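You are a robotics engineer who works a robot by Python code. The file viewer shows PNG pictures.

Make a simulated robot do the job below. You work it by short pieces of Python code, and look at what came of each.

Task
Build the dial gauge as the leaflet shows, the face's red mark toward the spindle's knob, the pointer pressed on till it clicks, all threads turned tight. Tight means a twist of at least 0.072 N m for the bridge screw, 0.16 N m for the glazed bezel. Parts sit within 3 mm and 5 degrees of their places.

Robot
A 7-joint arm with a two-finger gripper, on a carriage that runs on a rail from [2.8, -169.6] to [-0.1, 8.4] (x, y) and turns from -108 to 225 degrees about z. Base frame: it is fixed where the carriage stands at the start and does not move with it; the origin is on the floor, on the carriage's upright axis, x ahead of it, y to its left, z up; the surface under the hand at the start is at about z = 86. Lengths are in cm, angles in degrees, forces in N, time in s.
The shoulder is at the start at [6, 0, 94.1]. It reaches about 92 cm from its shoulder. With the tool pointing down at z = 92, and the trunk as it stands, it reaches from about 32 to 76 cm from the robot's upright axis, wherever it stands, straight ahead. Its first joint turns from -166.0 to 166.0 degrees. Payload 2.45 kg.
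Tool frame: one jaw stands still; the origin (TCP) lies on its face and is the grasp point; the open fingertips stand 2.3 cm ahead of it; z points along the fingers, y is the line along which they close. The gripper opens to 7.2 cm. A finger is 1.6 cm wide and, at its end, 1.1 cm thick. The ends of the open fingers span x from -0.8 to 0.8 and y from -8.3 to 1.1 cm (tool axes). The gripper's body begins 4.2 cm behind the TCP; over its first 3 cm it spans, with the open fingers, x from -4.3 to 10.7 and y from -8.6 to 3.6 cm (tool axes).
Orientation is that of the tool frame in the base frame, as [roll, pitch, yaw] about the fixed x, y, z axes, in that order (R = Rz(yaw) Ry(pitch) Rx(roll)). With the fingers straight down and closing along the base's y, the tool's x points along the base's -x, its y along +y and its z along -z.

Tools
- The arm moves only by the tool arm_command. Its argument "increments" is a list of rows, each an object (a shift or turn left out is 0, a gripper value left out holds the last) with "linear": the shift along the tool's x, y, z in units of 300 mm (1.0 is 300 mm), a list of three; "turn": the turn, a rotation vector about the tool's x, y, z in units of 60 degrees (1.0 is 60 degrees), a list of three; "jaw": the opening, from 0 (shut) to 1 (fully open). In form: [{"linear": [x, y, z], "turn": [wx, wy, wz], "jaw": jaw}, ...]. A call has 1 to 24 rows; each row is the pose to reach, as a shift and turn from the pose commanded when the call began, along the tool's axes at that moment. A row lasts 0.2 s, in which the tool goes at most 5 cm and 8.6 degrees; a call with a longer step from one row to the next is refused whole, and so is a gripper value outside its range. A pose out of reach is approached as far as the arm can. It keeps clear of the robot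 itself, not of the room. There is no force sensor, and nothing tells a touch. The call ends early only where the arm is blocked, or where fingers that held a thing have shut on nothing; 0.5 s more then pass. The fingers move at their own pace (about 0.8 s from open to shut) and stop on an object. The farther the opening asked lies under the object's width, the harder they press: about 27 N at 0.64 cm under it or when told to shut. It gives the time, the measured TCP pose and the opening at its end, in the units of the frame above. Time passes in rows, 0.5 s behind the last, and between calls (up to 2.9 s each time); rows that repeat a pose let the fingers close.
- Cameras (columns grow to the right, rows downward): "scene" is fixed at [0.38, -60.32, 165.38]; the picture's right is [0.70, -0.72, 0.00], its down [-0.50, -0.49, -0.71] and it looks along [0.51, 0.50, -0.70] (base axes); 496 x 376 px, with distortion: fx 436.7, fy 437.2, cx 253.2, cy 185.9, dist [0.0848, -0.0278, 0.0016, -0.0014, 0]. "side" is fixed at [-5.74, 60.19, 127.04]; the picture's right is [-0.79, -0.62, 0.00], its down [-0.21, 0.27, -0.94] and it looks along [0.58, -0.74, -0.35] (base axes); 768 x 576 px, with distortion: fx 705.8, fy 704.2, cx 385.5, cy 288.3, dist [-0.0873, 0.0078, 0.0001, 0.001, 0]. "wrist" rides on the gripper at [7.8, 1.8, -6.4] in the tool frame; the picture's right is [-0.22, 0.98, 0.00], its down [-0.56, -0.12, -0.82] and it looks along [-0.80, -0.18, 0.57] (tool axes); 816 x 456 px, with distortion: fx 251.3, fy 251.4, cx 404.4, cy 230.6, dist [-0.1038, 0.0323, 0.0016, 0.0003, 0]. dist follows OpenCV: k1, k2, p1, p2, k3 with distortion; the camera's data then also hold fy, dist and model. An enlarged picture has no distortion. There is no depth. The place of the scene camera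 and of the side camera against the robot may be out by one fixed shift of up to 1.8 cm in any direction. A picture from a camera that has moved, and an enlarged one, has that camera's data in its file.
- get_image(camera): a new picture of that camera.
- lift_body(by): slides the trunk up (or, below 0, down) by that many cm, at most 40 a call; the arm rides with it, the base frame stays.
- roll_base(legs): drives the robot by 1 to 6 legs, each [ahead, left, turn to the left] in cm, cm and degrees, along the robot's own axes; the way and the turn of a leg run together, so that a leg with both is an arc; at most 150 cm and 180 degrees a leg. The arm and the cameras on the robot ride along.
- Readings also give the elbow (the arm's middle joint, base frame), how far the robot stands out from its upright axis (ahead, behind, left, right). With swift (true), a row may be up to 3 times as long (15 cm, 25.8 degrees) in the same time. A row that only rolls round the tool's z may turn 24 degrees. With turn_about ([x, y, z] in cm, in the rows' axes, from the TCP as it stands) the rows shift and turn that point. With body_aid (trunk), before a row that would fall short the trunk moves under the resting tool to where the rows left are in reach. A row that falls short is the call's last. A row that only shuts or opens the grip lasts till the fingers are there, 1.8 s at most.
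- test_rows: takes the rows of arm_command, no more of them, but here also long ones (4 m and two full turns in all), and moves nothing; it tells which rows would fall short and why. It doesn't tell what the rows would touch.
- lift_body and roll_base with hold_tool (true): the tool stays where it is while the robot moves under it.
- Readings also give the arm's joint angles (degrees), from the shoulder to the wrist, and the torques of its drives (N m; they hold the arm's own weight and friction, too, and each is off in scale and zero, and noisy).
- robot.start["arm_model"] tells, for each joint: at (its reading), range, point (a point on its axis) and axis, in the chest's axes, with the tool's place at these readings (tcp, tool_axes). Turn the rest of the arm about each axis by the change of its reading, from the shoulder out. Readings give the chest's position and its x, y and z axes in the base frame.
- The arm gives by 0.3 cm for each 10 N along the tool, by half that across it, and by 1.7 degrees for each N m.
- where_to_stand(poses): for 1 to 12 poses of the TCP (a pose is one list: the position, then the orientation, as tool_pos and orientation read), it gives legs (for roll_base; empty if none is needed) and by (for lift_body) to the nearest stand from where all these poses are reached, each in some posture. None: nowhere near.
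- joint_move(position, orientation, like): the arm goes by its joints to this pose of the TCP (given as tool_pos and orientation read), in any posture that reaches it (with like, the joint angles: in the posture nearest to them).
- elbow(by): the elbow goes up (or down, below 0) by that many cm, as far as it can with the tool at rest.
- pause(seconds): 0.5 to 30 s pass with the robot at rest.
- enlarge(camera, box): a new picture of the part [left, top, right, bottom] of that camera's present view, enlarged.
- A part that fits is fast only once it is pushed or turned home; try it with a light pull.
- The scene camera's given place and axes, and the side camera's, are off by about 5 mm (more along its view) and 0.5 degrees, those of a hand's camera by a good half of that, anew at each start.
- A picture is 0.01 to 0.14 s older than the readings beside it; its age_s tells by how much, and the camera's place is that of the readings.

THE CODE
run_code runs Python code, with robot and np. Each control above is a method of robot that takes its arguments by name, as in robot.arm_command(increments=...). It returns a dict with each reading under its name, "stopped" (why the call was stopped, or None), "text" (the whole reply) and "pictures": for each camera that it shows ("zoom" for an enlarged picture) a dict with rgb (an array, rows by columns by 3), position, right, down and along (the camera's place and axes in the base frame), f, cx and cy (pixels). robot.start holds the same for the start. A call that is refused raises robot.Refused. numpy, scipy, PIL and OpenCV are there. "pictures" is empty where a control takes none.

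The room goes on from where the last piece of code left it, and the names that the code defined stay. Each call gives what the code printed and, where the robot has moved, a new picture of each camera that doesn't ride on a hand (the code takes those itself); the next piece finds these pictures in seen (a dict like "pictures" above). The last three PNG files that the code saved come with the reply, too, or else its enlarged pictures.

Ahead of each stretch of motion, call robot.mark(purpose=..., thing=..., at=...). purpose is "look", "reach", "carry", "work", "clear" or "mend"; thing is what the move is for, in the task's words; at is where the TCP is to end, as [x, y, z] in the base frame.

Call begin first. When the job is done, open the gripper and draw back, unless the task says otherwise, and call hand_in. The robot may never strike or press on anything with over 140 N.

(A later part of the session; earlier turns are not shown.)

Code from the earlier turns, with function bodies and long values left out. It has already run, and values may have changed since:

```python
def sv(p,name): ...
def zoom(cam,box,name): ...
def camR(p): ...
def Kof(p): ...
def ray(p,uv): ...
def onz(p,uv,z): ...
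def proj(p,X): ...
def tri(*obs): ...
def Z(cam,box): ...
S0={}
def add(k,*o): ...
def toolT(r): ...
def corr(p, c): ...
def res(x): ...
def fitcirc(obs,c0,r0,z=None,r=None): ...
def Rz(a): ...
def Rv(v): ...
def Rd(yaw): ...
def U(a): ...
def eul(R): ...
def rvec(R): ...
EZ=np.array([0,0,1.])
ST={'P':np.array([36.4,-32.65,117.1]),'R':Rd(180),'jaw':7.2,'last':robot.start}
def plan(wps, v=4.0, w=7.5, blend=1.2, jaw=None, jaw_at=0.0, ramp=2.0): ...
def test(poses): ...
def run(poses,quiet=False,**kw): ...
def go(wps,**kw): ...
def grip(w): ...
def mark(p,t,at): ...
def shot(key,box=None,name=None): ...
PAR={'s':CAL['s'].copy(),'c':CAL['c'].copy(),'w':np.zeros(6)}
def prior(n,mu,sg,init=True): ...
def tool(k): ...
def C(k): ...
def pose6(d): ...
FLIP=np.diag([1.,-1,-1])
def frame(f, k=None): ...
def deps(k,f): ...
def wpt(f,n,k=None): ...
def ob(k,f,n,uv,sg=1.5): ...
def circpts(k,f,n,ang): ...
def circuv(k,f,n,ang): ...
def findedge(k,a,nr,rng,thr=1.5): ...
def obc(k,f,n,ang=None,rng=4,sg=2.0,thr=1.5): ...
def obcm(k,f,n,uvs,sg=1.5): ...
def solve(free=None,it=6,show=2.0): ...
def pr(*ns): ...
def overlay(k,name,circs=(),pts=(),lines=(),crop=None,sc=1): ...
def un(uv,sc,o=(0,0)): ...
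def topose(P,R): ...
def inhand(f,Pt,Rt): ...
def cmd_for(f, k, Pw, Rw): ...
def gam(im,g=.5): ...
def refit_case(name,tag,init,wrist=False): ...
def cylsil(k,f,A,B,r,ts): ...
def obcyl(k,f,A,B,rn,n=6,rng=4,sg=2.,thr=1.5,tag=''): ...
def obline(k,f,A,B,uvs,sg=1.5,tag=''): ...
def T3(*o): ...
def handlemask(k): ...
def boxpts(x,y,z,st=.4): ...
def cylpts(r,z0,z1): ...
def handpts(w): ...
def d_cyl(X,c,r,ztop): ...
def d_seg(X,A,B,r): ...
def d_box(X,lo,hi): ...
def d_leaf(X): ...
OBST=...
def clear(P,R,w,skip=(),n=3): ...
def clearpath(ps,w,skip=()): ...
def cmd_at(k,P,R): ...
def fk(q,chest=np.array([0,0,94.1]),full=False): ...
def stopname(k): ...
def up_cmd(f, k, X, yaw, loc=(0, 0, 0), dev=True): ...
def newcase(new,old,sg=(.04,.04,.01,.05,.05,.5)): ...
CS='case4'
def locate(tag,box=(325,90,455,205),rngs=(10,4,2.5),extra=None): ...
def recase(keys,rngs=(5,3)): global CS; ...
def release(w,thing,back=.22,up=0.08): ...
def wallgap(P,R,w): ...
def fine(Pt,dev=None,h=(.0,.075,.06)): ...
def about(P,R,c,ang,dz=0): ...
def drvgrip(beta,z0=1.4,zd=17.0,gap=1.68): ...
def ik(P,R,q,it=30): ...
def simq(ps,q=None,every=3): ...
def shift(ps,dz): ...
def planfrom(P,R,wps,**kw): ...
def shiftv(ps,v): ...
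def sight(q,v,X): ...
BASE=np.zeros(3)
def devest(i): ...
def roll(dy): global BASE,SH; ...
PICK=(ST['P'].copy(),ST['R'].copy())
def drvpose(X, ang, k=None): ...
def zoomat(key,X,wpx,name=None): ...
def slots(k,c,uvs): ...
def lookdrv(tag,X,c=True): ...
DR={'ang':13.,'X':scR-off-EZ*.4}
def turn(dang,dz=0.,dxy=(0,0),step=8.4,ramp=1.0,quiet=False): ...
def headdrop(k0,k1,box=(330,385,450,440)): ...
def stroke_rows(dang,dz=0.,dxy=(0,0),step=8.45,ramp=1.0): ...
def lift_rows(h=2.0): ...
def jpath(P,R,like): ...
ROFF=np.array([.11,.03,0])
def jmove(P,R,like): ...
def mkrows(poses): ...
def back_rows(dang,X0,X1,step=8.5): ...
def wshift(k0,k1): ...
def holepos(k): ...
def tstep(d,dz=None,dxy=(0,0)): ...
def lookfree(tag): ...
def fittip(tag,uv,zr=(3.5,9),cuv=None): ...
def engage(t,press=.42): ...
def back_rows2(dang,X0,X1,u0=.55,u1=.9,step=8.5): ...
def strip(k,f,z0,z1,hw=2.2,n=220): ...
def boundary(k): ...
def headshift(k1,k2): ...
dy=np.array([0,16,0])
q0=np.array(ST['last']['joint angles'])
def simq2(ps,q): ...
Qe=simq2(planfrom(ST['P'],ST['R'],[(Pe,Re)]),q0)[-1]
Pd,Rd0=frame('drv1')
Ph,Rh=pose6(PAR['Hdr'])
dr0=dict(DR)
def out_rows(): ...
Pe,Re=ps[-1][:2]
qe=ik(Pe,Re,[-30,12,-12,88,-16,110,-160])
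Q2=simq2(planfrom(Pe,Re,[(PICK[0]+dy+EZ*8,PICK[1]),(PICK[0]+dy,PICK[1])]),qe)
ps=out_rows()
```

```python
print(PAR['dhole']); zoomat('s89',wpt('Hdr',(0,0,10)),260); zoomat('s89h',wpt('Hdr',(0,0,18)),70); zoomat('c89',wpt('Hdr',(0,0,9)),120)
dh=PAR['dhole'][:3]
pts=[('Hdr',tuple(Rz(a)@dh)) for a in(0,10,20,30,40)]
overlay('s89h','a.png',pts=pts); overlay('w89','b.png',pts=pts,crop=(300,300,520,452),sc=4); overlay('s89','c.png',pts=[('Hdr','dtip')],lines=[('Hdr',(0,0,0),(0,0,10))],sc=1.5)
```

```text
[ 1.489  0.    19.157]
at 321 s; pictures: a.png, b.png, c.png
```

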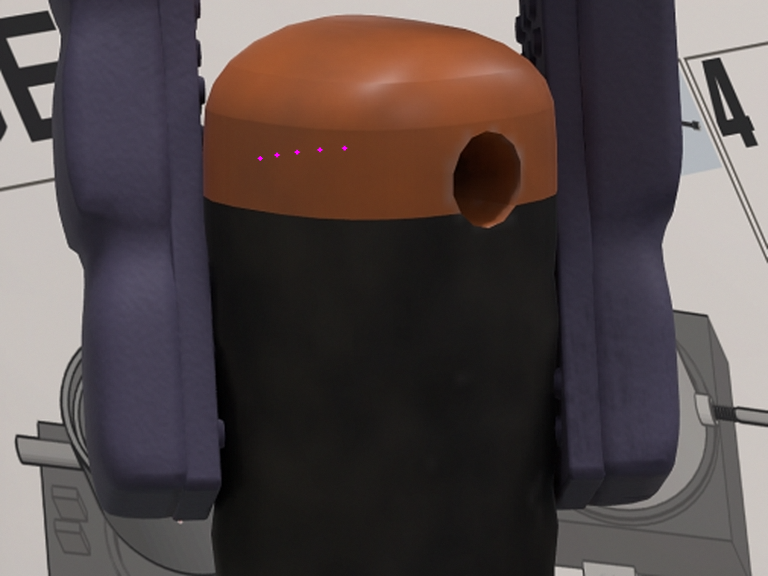

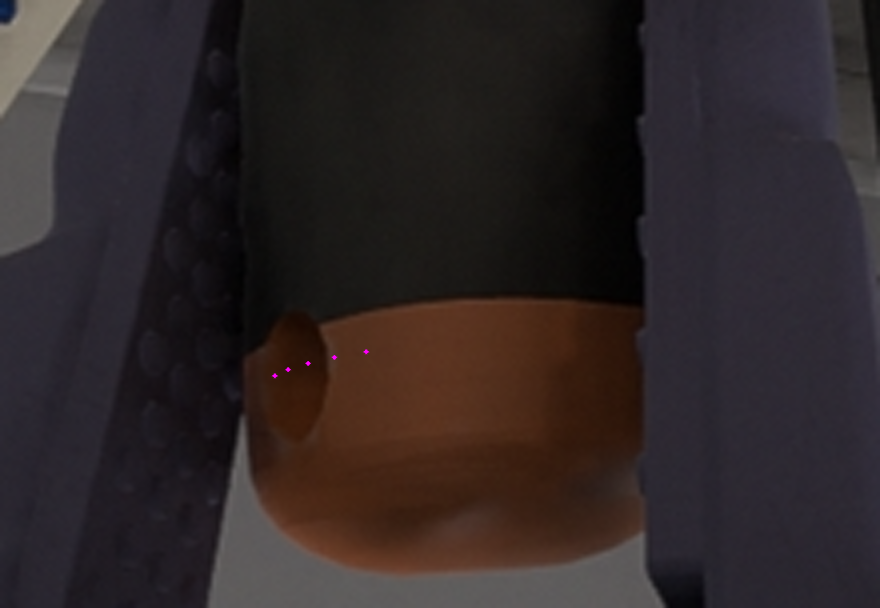

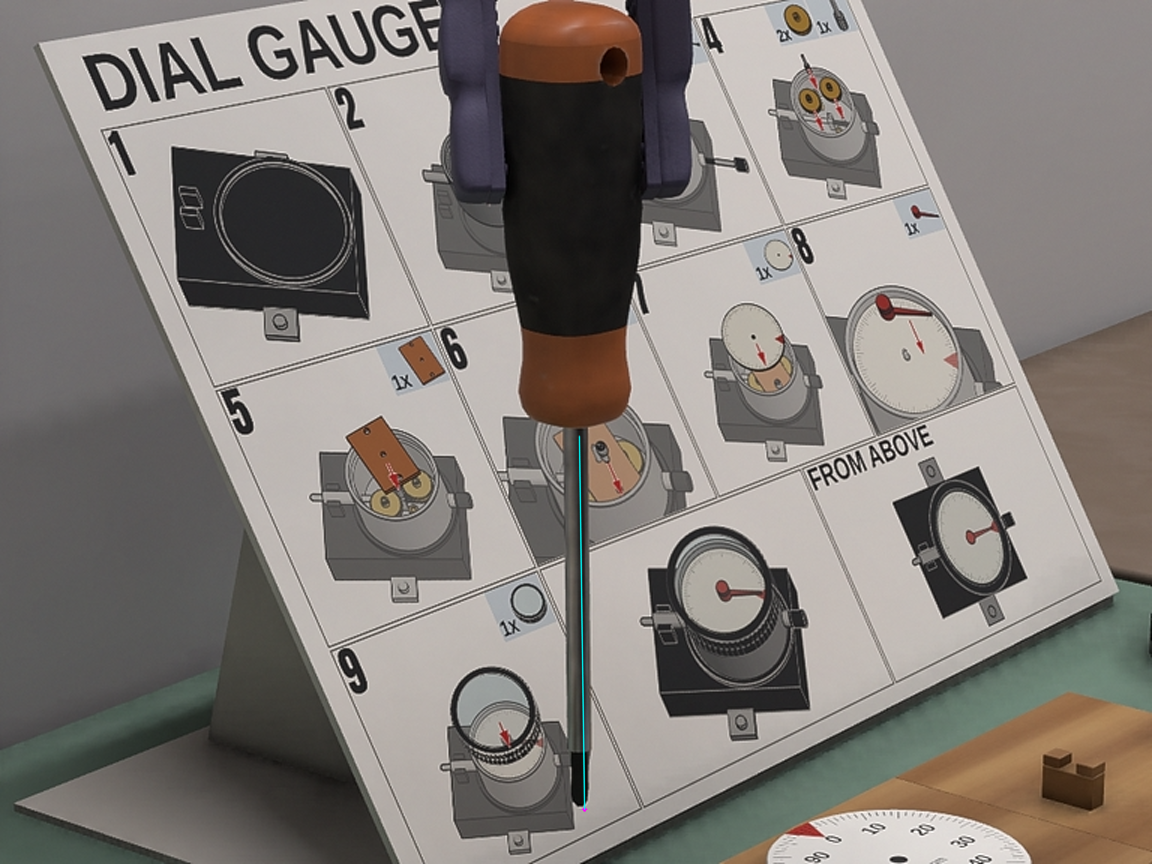

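```python
Ph,Rh=pose6(PAR['Hdr']); ax=Rd0[:,2]
for k in('screw1','screw2','bridge'): OBST.pop(k,None)
for rl in(0,-5,-7,-9):
    R=PICK[1]; a=(R@FLIP@Rh)[:,2]; R=Rv(np.degrees(np.cross(a,ax)))@R; R=Rv(ax*rl)@R
    P=np.array([65.0,5.25,86.50])-R@Ph; print(rl,P,(R@FLIP@Rh@Rz(24))[:,0],clear(P,R,4.3,('drv',),4))
print(frame('drv0')[1][:,0],PAR['drv0'])
R=PICK[1]; a=(R@FLIP@Rh)[:,2]; R=Rv(np.degrees(np.cross(a,ax)))@R; RL=Rv(ax*-6)@R; PL=np.array([65.0,5.25,86.50])-RL@Ph
ps=plan([(PL+EZ*8,RL),(PL+EZ*1.,RL,2.)]); print(len(ps),test(ps),clearpath(ps,3.3,('drv',)))
for P,R,_ in ps[::2]: 
    L=np.array([P+R@(Ph+FLIP@Rh[:,2]*s) for s in np.linspace(0,20,11)]); print(np.round(L[0],1),{k:round(float(f(L).min()),1) for k,f in OBST.items() if k in('table','leaflet','tray')})
simq([(P-BASE,R,None) for P,R,_ in ps]);
```

```text
0 [46.988  2.877 88.432] [0.031 0.554 0.832] [(0.75, 'fix', 'table'), (0.76, 'mov', 'table'), (0.77, 'box', 'table'), (1.8, 'body', 'knob')]
-5 [46.981  2.813 88.282] [0.036 0.48  0.877] [(0.43, 'box', 'table'), (0.51, 'fix', 'table'), (0.99, 'mov', 'table'), (2.01, 'body', 'knob')]
-7 [46.978  2.791 88.22 ] [0.038 0.449 0.893] [(0.3, 'box', 'table'), (0.41, 'fix', 'table'), (1.08, 'mov', 'table'), (2.0, 'body', 'table')]
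-9 [46.975  2.771 88.158] [0.04  0.418 0.908] [(0.17, 'box', 'table'), (0.31, 'fix', 'table'), (1.18, 'mov', 'table'), (1.86, 'body', 'table')]
[0.048 0.193 0.98 ] [ 63.528   5.341  86.472   5.202 -86.342  14.399]
18 every row is in reach ((1.37, 'box', 'table'), 17)
[42.9  2.9 95.6] {'table': 9.7, 'tray': 9.6, 'leaflet': 15.8}
[47.1  2.2 93.7] {'table': 7.7, 'tray': 7.6, 'leaflet': 11.3}
[52.   1.8 92.3] {'table': 6.4, 'tray': 6.4, 'leaflet': 7.1}
[56.4  1.8 91.9] {'table': 6.0, 'tray': 8.2, 'leaflet': 5.2}
[60.1  2.4 92.2] {'table': 6.3, 'tray': 10.5, 'leaflet': 5.7}
[62.9  3.4 93.1] {'table': 7.2, 'tray': 11.3, 'leaflet': 6.7}
[64.7  4.8 94. ] {'table': 8.1, 'tray': 10.7, 'leaflet': 8.0}
[65.   5.2 91.4] {'table': 5.5, 'tray': 8.3, 'leaflet': 8.3}
[65.   5.2 88. ] {'table': 2.1, 'tray': 6.8, 'leaflet': 8.2}
0 [ 41.7  17.5 113.8] [ -49.   11.  -38.   93.  -12.  111. -165.]
3 [ 42.9  17.8 109.9] [ -57.    6.  -38.  103.  -11.   81. -154.]
6 [ 44.1  18.2 105.6] [ -63.    3.  -36.  116.  -19.   48. -137.]
9 [ 45.4  18.6 101.2] [-73.   5. -42. 129. -61.  21. -89.]
12 [46.6 19.  96.9] [ -69.   15.  -38.  140. -153.   37.  -11.]
15 [46.9 19.1 91.2] [ -63.   26.  -32.  144. -169.   53.    0.]
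17 [46.9 19.1 89.3] [ -61.   30.  -31.  145. -171.   57.    3.]
at 321 s; pictures: scene, side
```

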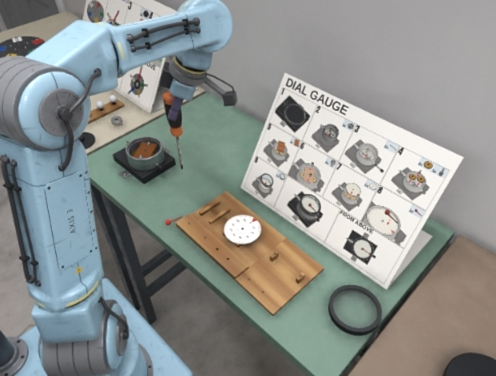

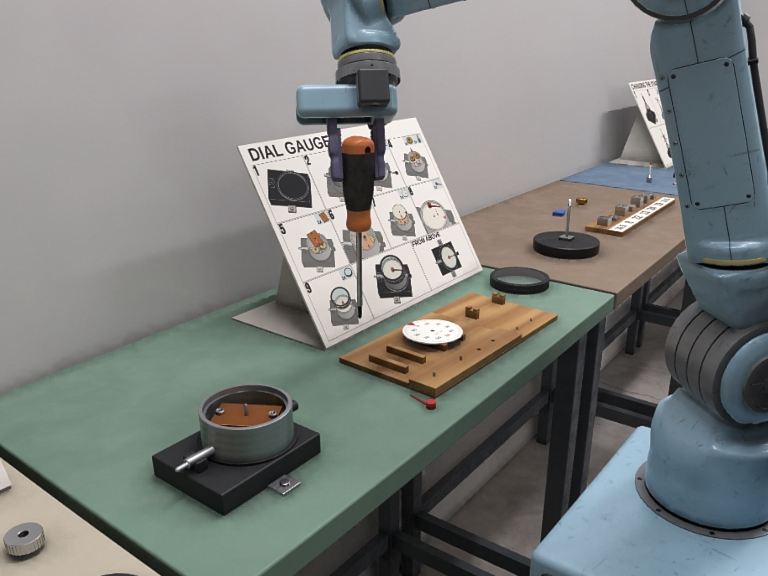

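```python
R=PICK[1]; a=(R@FLIP@Rh)[:,2]; R=Rv(np.degrees(np.cross(a,ax)))@R; RL=Rv(ax*-5)@R; PL=np.array([65.2,5.25,86.50])-RL@Ph
ps=plan([(PL+EZ*8,RL),(PL+EZ*1.,RL,2.)],w=5.3); print(len(ps),test(ps))
mark('carry','screwdriver',PL); run(ps)
zoomat('s90',wpt('Hdr',(0,0,13)),270); zoomat('c90',wpt('Hdr',(0,0,9)),120); shot('w90',[300,0,440,290])
print(PAR[stopname('s90')]); overlay('s90','a.png',[('Hdr','dr1')],pts=[('Hdr','dtip')],lines=[('Hdr',(0,0,0),(0,0,10))],sc=1.5); overlay('c90','b.png',[('Hdr','dr1')],pts=[('Hdr','dtip')],lines=[('Hdr',(0,0,0),(0,0,10))],sc=2)
```

```text
24 every row is in reach
cmd [47.181  2.813 89.282] err [ 0.279 -0.073  0.028] [ 0.187 -0.023 -0.358] w 3.27 q [-38.8, 26.5, -3.8, 144.0, -164.0, 63.9, -15.8] tq [-1.02, -19.72, 1.28, -7.21, -0.13, 0.82, 0.47] n 24
[ 0.027 -0.061  0.013  0.116 -0.037 -0.226]
at 326 s; pictures: scene, side, a.png, b.png
```

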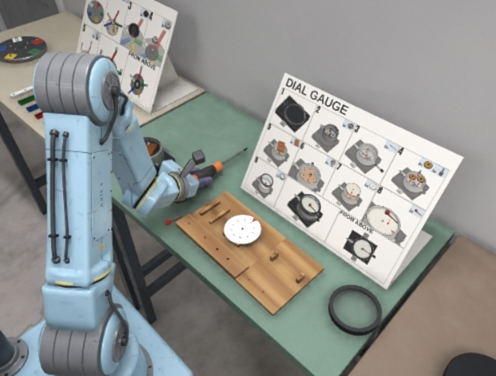

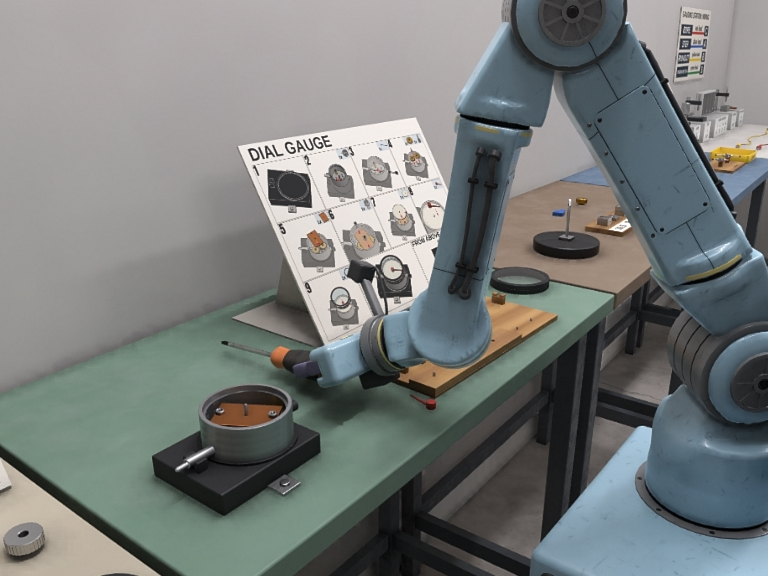

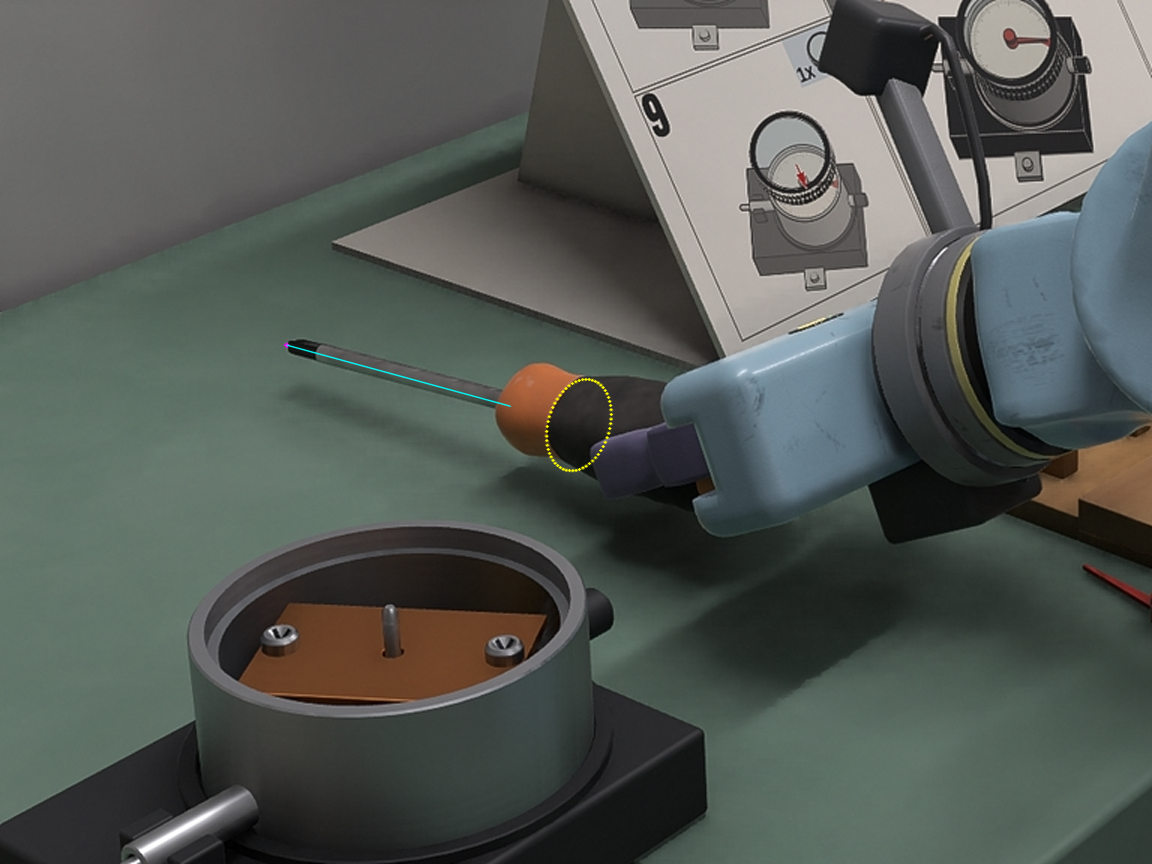

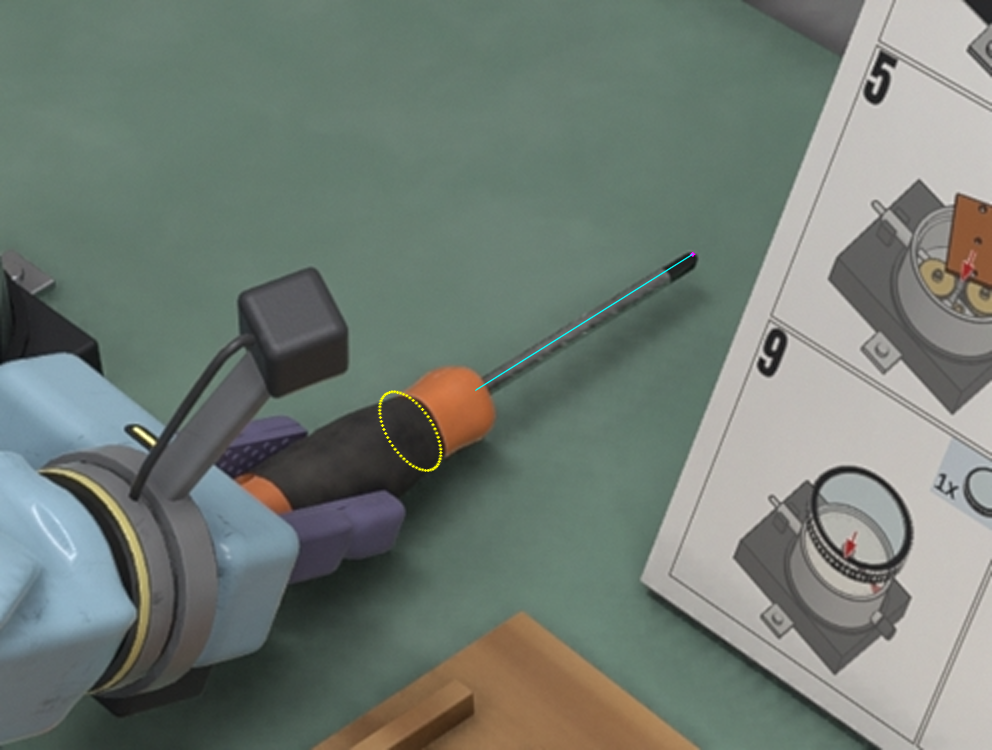

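```python
P1=PL-EZ*.03
run([(PL+EZ*.55,RL,None),(PL+EZ*.15,RL,None),(P1,RL,None)])
mark('clear','screwdriver',P1+EZ*5); run([(P1,RL,4.3)])
shot('w91',[300,0,440,290],'a.png')
FC=np.array([44.35,-14.6,87.92]); zoomat('s91f',FC,90,'b.png'); zoomat('c91f',FC,55); sv(S0['w43f'],'c.png')
```

```text
cmd [47.181  2.813 88.252] err [ 0.199 -0.053  0.118] [ 0.262 -0.136 -0.579] w 3.27 q [-28.3, 28.6, 8.6, 144.2, -164.0, 70.3, -22.1] tq [-1.1, -18.3, 3.42, -5.16, -0.14, 0.24, 0.29] n 3
cmd [47.181  2.813 88.252] err [ 0.249 -0.073 -0.122] [ 0.262 -0.136 -0.479] w 4.31 q [-28.4, 28.8, 8.5, 144.2, -164.2, 70.5, -22.0] tq [-1.76, -20.06, 2.3, -6.25, -0.18, 0.68, 0.37] n 1
at 328 s; pictures: scene, side, a.png, b.png, c.png
```

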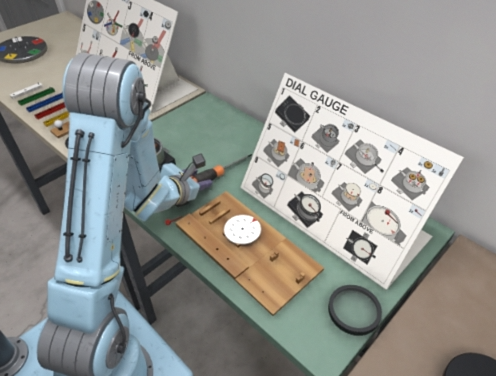

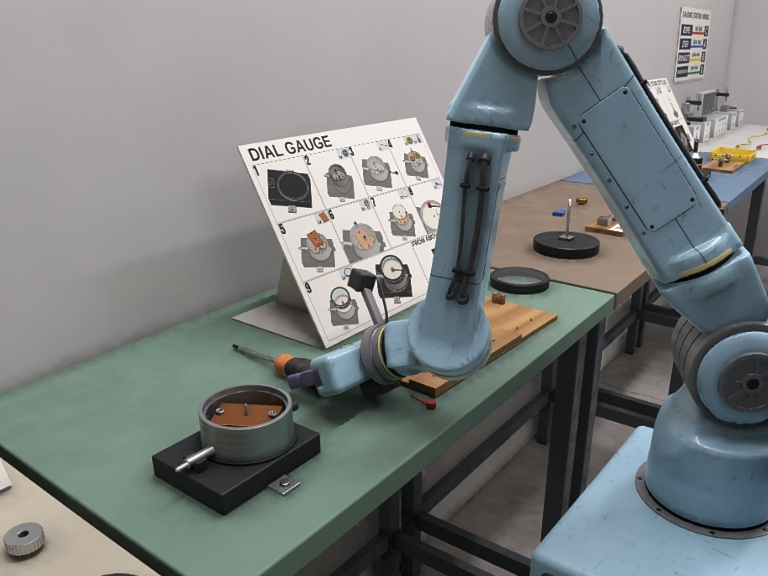

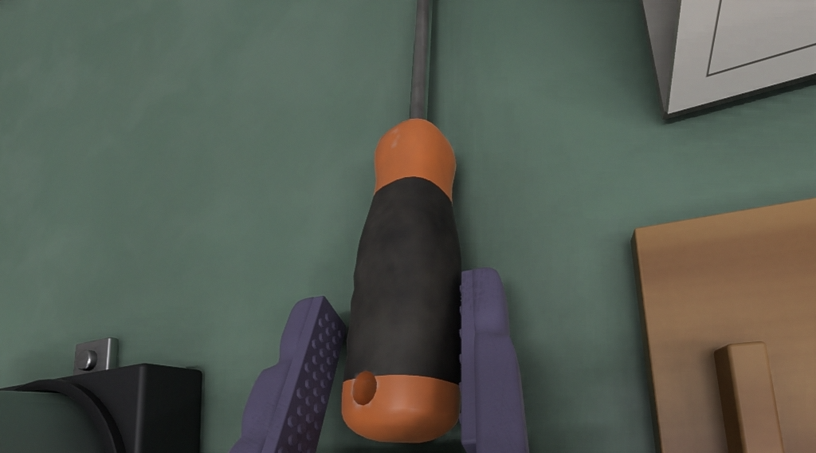

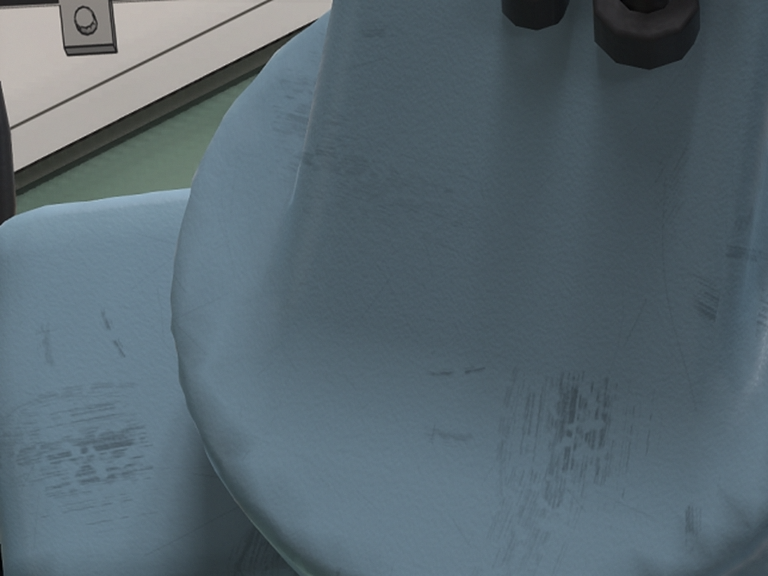

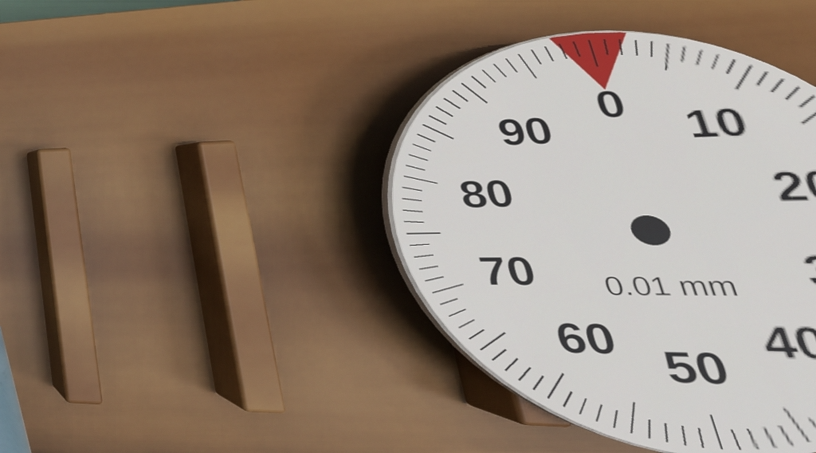

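```python
print(PAR['rimo'],PAR['red'],PAR['facec'],PAR['fixA'],PAR['fixB'],PAR['opA'],PAR['opB'])
print([k for k in S0 if k.endswith('f') or 'face' in k or 'bez' in k])
prior('fc0',[44.35,-14.6,87.92,0,0,-1.6],[.3,.3,.1,.2,.2,5]); prior('frim',[0,0,0,4.15],[1e-4,1e-4,1e-4,.2]); prior('fhole',[0,0,0,.3],[1e-4,1e-4,1e-4,.1])
overlay('c91f','a.png',[('fc0','frim'),('fc0','fhole')],sc=2); overlay('w43f','b.png',[('fc0','frim'),('fc0','fhole')],sc=1.5); overlay('w28f','c.png',[('fc0','frim'),('fc0','fhole')],sc=1.5)
```

```text
[-0.     0.     3.678  4.59 ] [ 47.189 -14.69   87.963] [ 44.285 -14.611  87.955] [0.769 0.047 2.3  ] [-0.786  0.019  2.303] [ 0.806 -7.194  2.292] [-0.785 -7.19   2.305]
['w_bez', 'w_face', 'w13f', 'w28f', 'w43f', 's91f', 'c91f']
at 328 s; pictures: a.png, b.png, c.png
```

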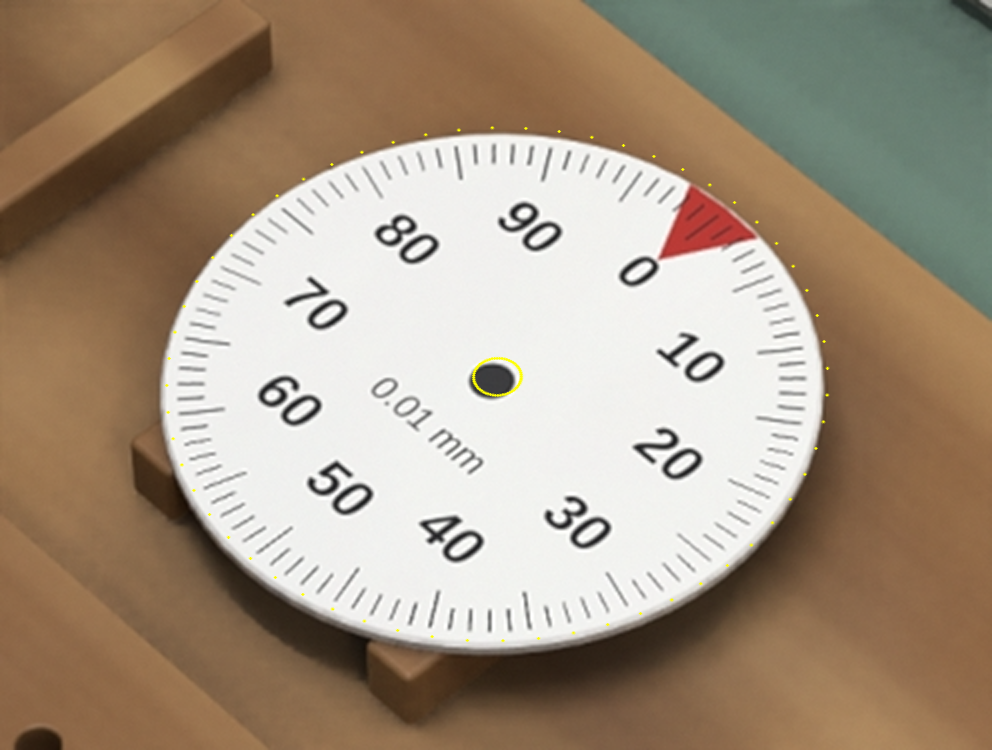

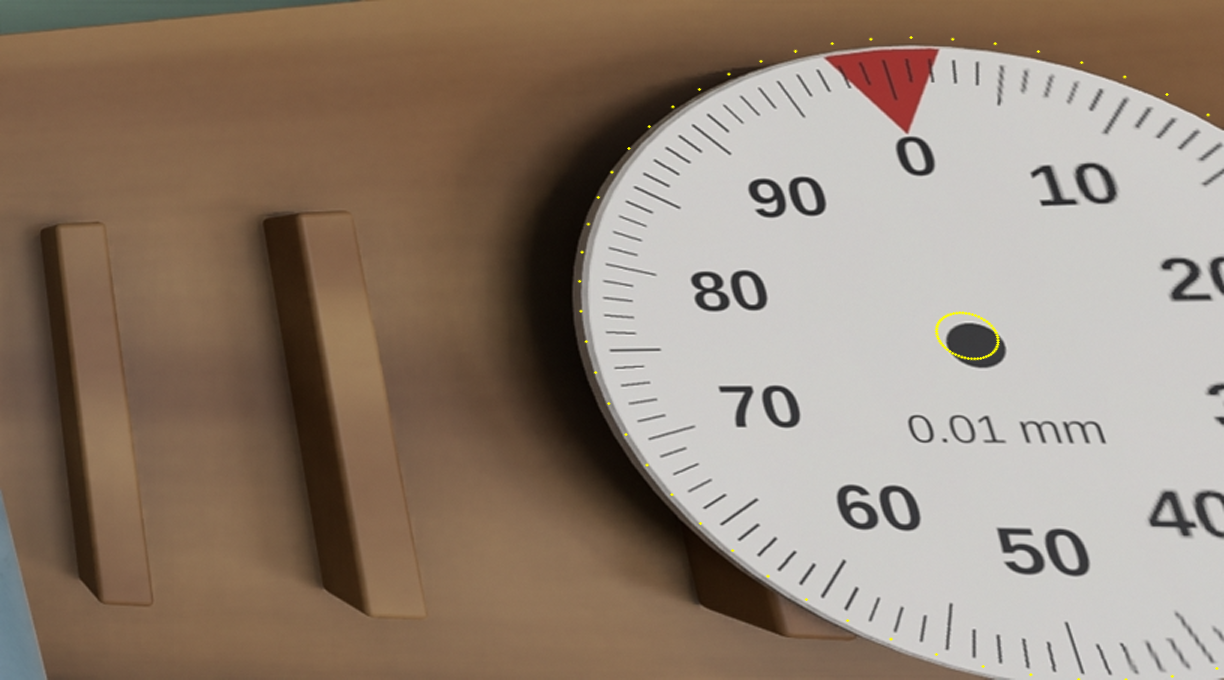

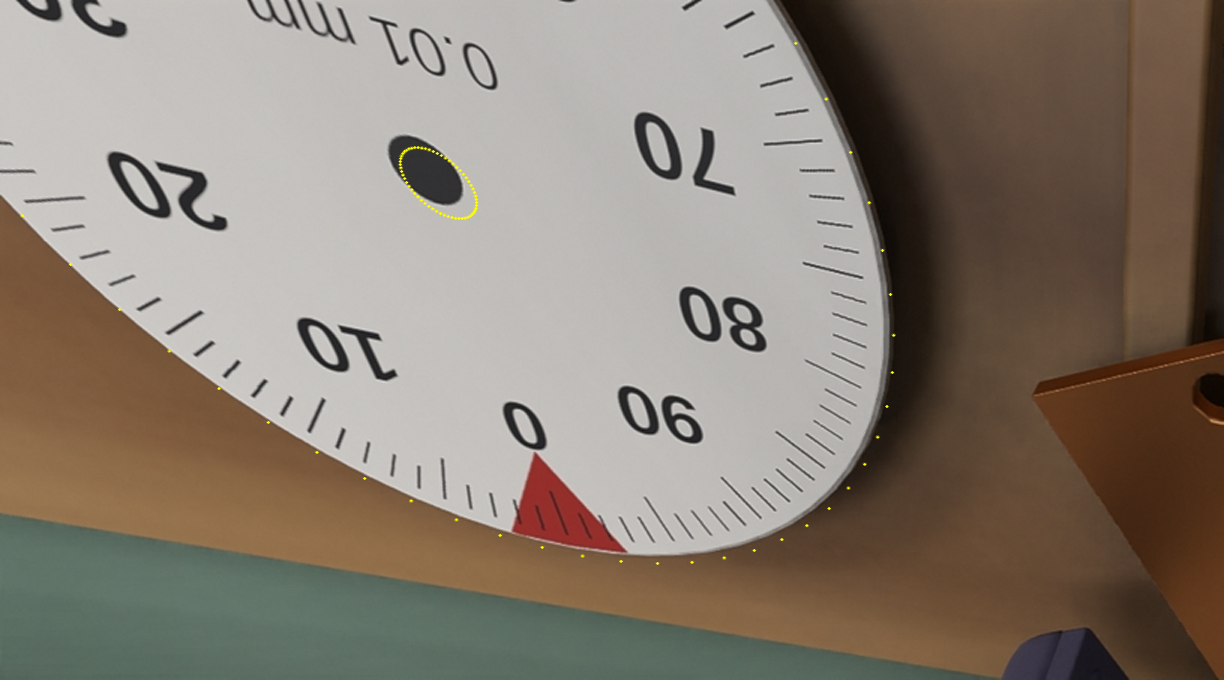

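```python
prior('fred',[2.9,0,0],[.2,1e-4,1e-4])
ob('c91f','fc0','o0',un((493,380),2),1.); ob('c91f','fc0','fred',un((658,260),2),1.5)
ob('w43f','fc0','o0',un((975,345),1.5),2); ob('w43f','fc0','fred',un((907,134),1.5),2)
ob('w28f','fc0','o0',un((425,170),1.5),2); ob('w28f','fc0','fred',un((536,452),1.5),2)
fr=['fc0','fred','frim','fhole',stopname('w43f'),stopname('w28f')]; solve(fr)
for rng in(4,3):
    for k in('c91f','w43f','w28f'):
        obc(k,'fc0','frim',np.arange(3,360,6.),rng=rng); obc(k,'fc0','fhole',np.arange(0,360,30.),rng=rng)
    solve(fr)
for n in fr: pr(n)
FC=PAR['fc0'][:3].copy(); RF=4.15
def chord(yaw,half,z,c=None,R=None,gap=0.):
    # tool pose with the pads' +x edges at the rim, 'half' = half chord; z = height of the fingertips
    c=FC if c is None else c; R=RF if R is None else R; Rt=Rd(yaw); d=np.sqrt(R*R-half*half)
    P=c-Rt@np.array([d+.8+gap,-half,0]); P[2]=z+2.3; return P,Rt
Pg,Rg=chord(-45,3.58,87.6,gap=.25); print(Pg)
P1=ST['P']+ST['R'][:,1]*.35+EZ*.4
ps=plan([(P1,None,1.),(P1+EZ*4.5,None,3),(Pg+[0,4,9],Rv([-5,-8,0])@Rg),(Pg+EZ*2.2,Rg,3)],w=5.8,jaw=7.2,jaw_at=.4); print(len(ps),test(ps),clearpath(ps[2:],7.2,('drv',)))
simq([(P-BASE,R,None) for P,R,_ in ps],every=2);
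```

```text
fc0 [ 44.223 -14.645  87.934  -0.002   0.172  -1.792] +- [0.012 0.011 0.019 0.134 0.144 0.457]
fred [ 2.889 -0.     0.   ] +- [0.025 0.    0.   ]
frim [-0.     0.    -0.     4.156] +- [0.    0.    0.    0.006]
fhole [ 0.    -0.     0.     0.285] +- [0.    0.    0.    0.006]
T65 [ 0.12  -0.21   0.02   0.109 -0.297 -0.13 ] +- [0.021 0.021 0.029 0.13  0.12  0.061]
T40 [ 0.03  -0.016  0.041  0.044  0.006 -0.242] +- [0.015 0.011 0.028 0.098 0.111 0.078]
[ 39.465 -14.949  89.9  ]
19 every row is in reach ((2.45, 'fix', 'tray'), 16)
0 [47.1 19.  88.5] [ -28.   28.    9.  144. -164.   69.  -22.]
2 [47.  18.5 91.7] [ -27.   22.    9.  144. -158.   61.  -24.]
4 [46.  16.8 94. ] [ -25.   15.    9.  143. -143.   47.  -26.]
6 [44.7 14.5 94.9] [ -25.    9.    7.  141. -120.   33.  -36.]
8 [43.4 12.2 95.9] [-23.   5.   5. 138. -86.  26. -62.]
10 [42.  10.  96.9] [-18.   3.   5. 136. -51.  29. -95.]
12 [40.7  7.7 97.9] [ -14.    1.    4.  132.  -32.   39. -116.]
14 [39.6  5.3 97.9] [ -11.    1.    2.  130.  -23.   48. -129.]
16 [39.4  2.5 94.1] [  -6.    6.   -1.  132.  -14.   46. -140.]
18 [39.4  1.3 92.1] [  -4.    9.   -2.  133.  -11.   44. -145.]
at 328 s; pictures: scene, side
```

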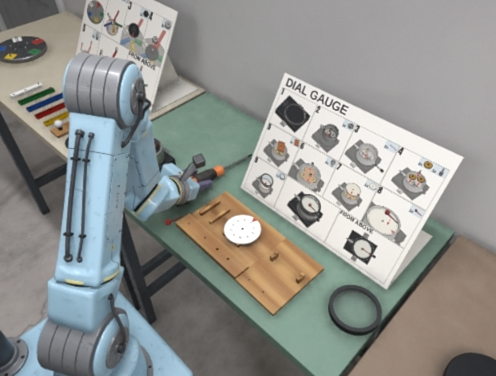

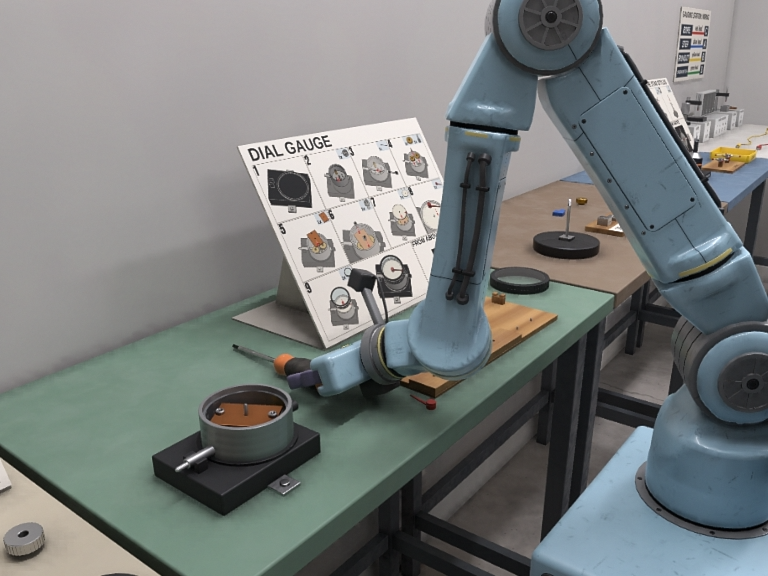

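```python
ps=plan([(P1,None,1.),(P1+EZ*4.5,None,3),(Pg+[0,4,8],Rv([-5,-8,0])@Rg),(Pg+EZ*1.5,Rg,2.5)],w=5.,jaw=7.2,jaw_at=.4); print(len(ps))
mark('reach','face',Pg); run(ps)
zoomat('s92',FC+EZ*.8+[-1,1,0],95); zoomat('c92',FC+EZ*.8+[-1,1,0],62); shot('w92',[190,0,460,240]); zoomat('c92d',[54,5,87],110,'c.png')
FP=[('T','fixA'),('T','fixB'),('T','opA'),('T','opB')]
overlay('s92','a.png',[('fc0','frim'),('fc0','fhole')],FP,sc=1.5); overlay('w92','b.png',[('fc0','frim'),('fc0','fhole')],FP,sc=1.5); print(PAR[stopname('s92')])
```

```text
21
cmd [ 39.465 -14.949  91.4  ] err [ 0.045  0.189 -0.03 ] [-0.001 -0.141 -0.6  ] w 7.2 q [-1.7, 10.3, 1.0, 133.3, -11.3, 42.2, -142.4] tq [-1.88, -15.22, 2.23, -9.9, -0.07, -0.26, 0.29] n 21
[-0.112  0.141 -0.045 -0.015 -0.069 -0.394]
at 333 s; pictures: scene, side, c.png, a.png, b.png
```

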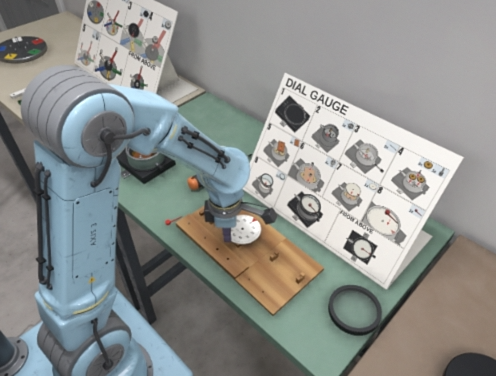

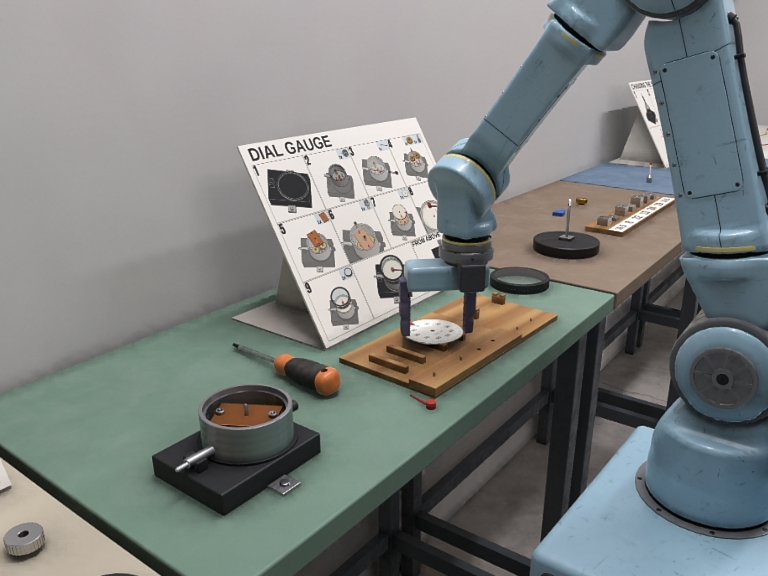

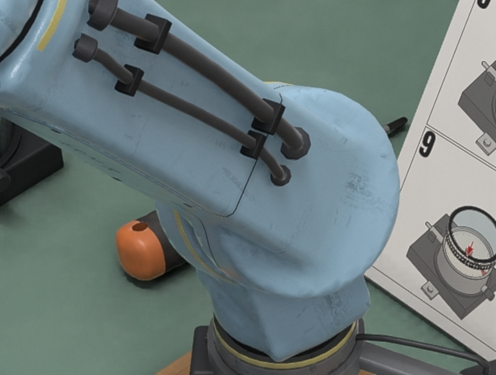

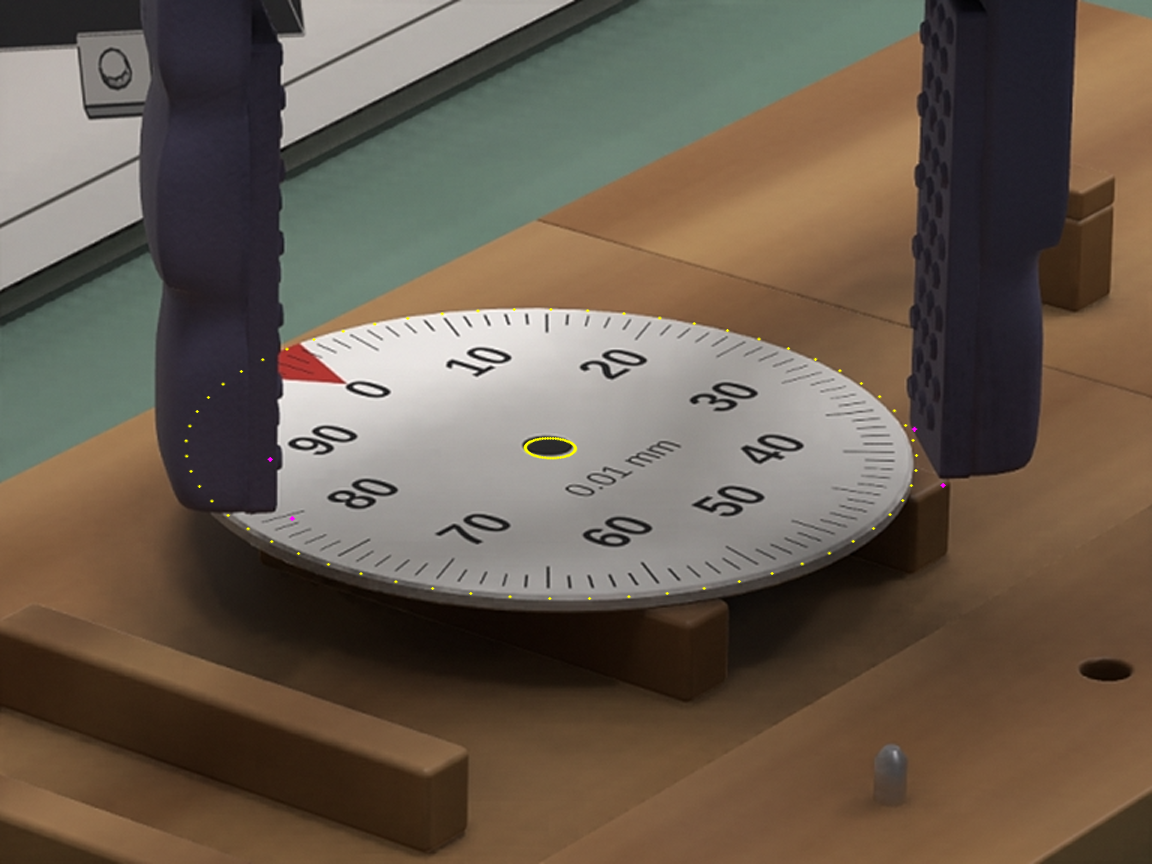

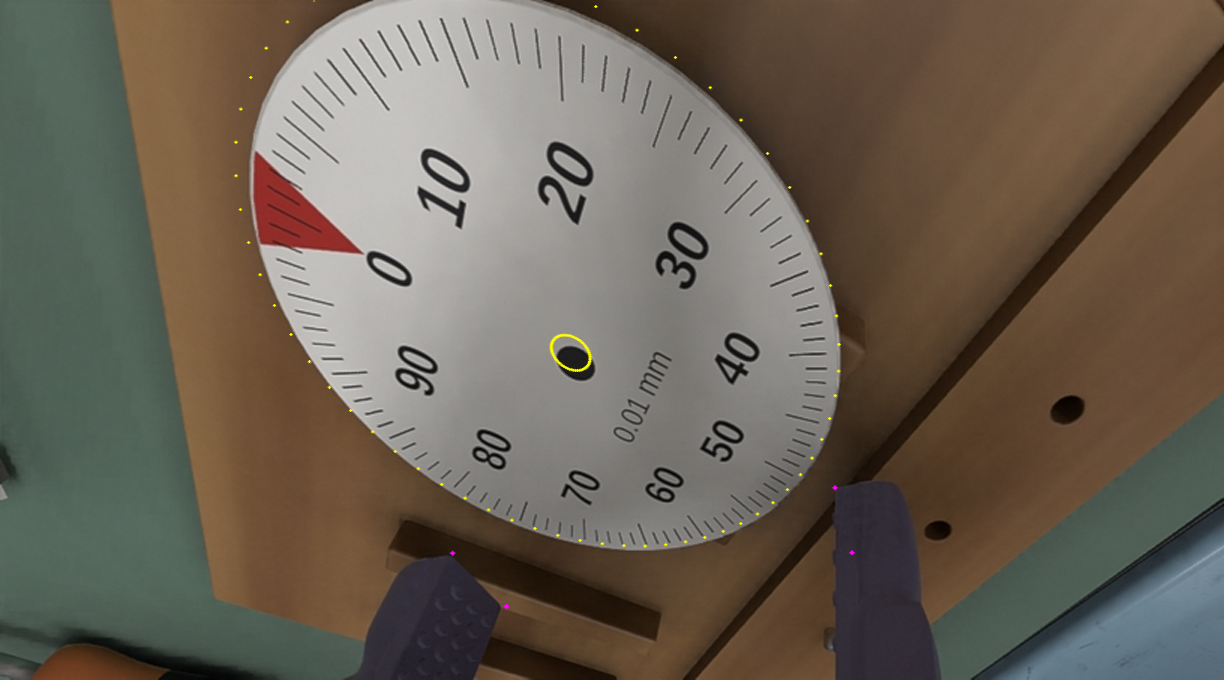

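```python
n=stopname('s92'); prior(n,PAR[n].copy(),[.2,.2,.2,.2,.2,.2])
ob('w92','fc0','o0',un((576,363),1.5),2); ob('w92','fc0','fred',un((364,253),1.5),2)
ob('s92','fc0','o0',un((548,447),1.5),2); ob('s92','fc0','fred',un((346,383),1.5),2)
ob('s92','T','fixB',un((941,477),1.5),3); ob('s92','T','opB',un((277,512),1.5),5); ob('s92','T','fixA',un((913,423),1.5),3)
fr=['fc0','fred','frim','fhole',stopname('w43f'),stopname('w28f'),n]; solve(fr)
prior('fbot',[0,0,-.17,4.16],[1e-4,1e-4,.1,.01])
for rng in(8,4,3):
    for k in('c91f','w92','s92'):
        obc(k,'fc0','frim',np.arange(3,360,6.),rng=min(rng,4) if k!='w92' else rng); obc(k,'fc0','fhole',np.arange(0,360,30.),rng=3)
    solve(fr)
obc('s92','fc0','fbot',np.arange(70,180,6.),rng=3); solve(['fbot'])
for m in fr+['fbot']: pr(m)
overlay('s92','a.png',[('fc0','frim'),('fc0','fbot')],FP,sc=1.5); overlay('w92','b.png',[('fc0','frim'),('fc0','fhole')],FP,sc=1.5); overlay('c92','c.png',[('fc0','frim'),('fc0','fhole')],FP,sc=2)
print(ROFF,BASE)
```

```text
fc0 [ 44.231 -14.64   87.936   0.075  -0.069  -1.566] +- [0.007 0.007 0.006 0.088 0.1   0.394]
fred [ 2.882 -0.     0.   ] +- [0.018 0.    0.   ]
frim [-0.     0.    -0.     4.145] +- [0.    0.    0.    0.005]
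fhole [ 0.    -0.     0.     0.284] +- [0.    0.    0.    0.005]
T65 [ 0.114 -0.225  0.028  0.162 -0.294 -0.096] +- [0.02  0.019 0.025 0.116 0.117 0.06 ]
T40 [ 0.032 -0.017  0.036  0.046 -0.005 -0.211] +- [0.014 0.011 0.022 0.087 0.108 0.073]
T124 [ 0.008  0.032 -0.019 -0.078 -0.127 -0.419] +- [0.016 0.023 0.022 0.172 0.161 0.191]
fbot [ 0.     0.    -0.149  4.16 ] +- [0.    0.    0.011 0.01 ]
[0.11 0.03 0.  ] [  0.1  -16.26   0.  ]
at 333 s; pictures: a.png, b.png, c.png
```

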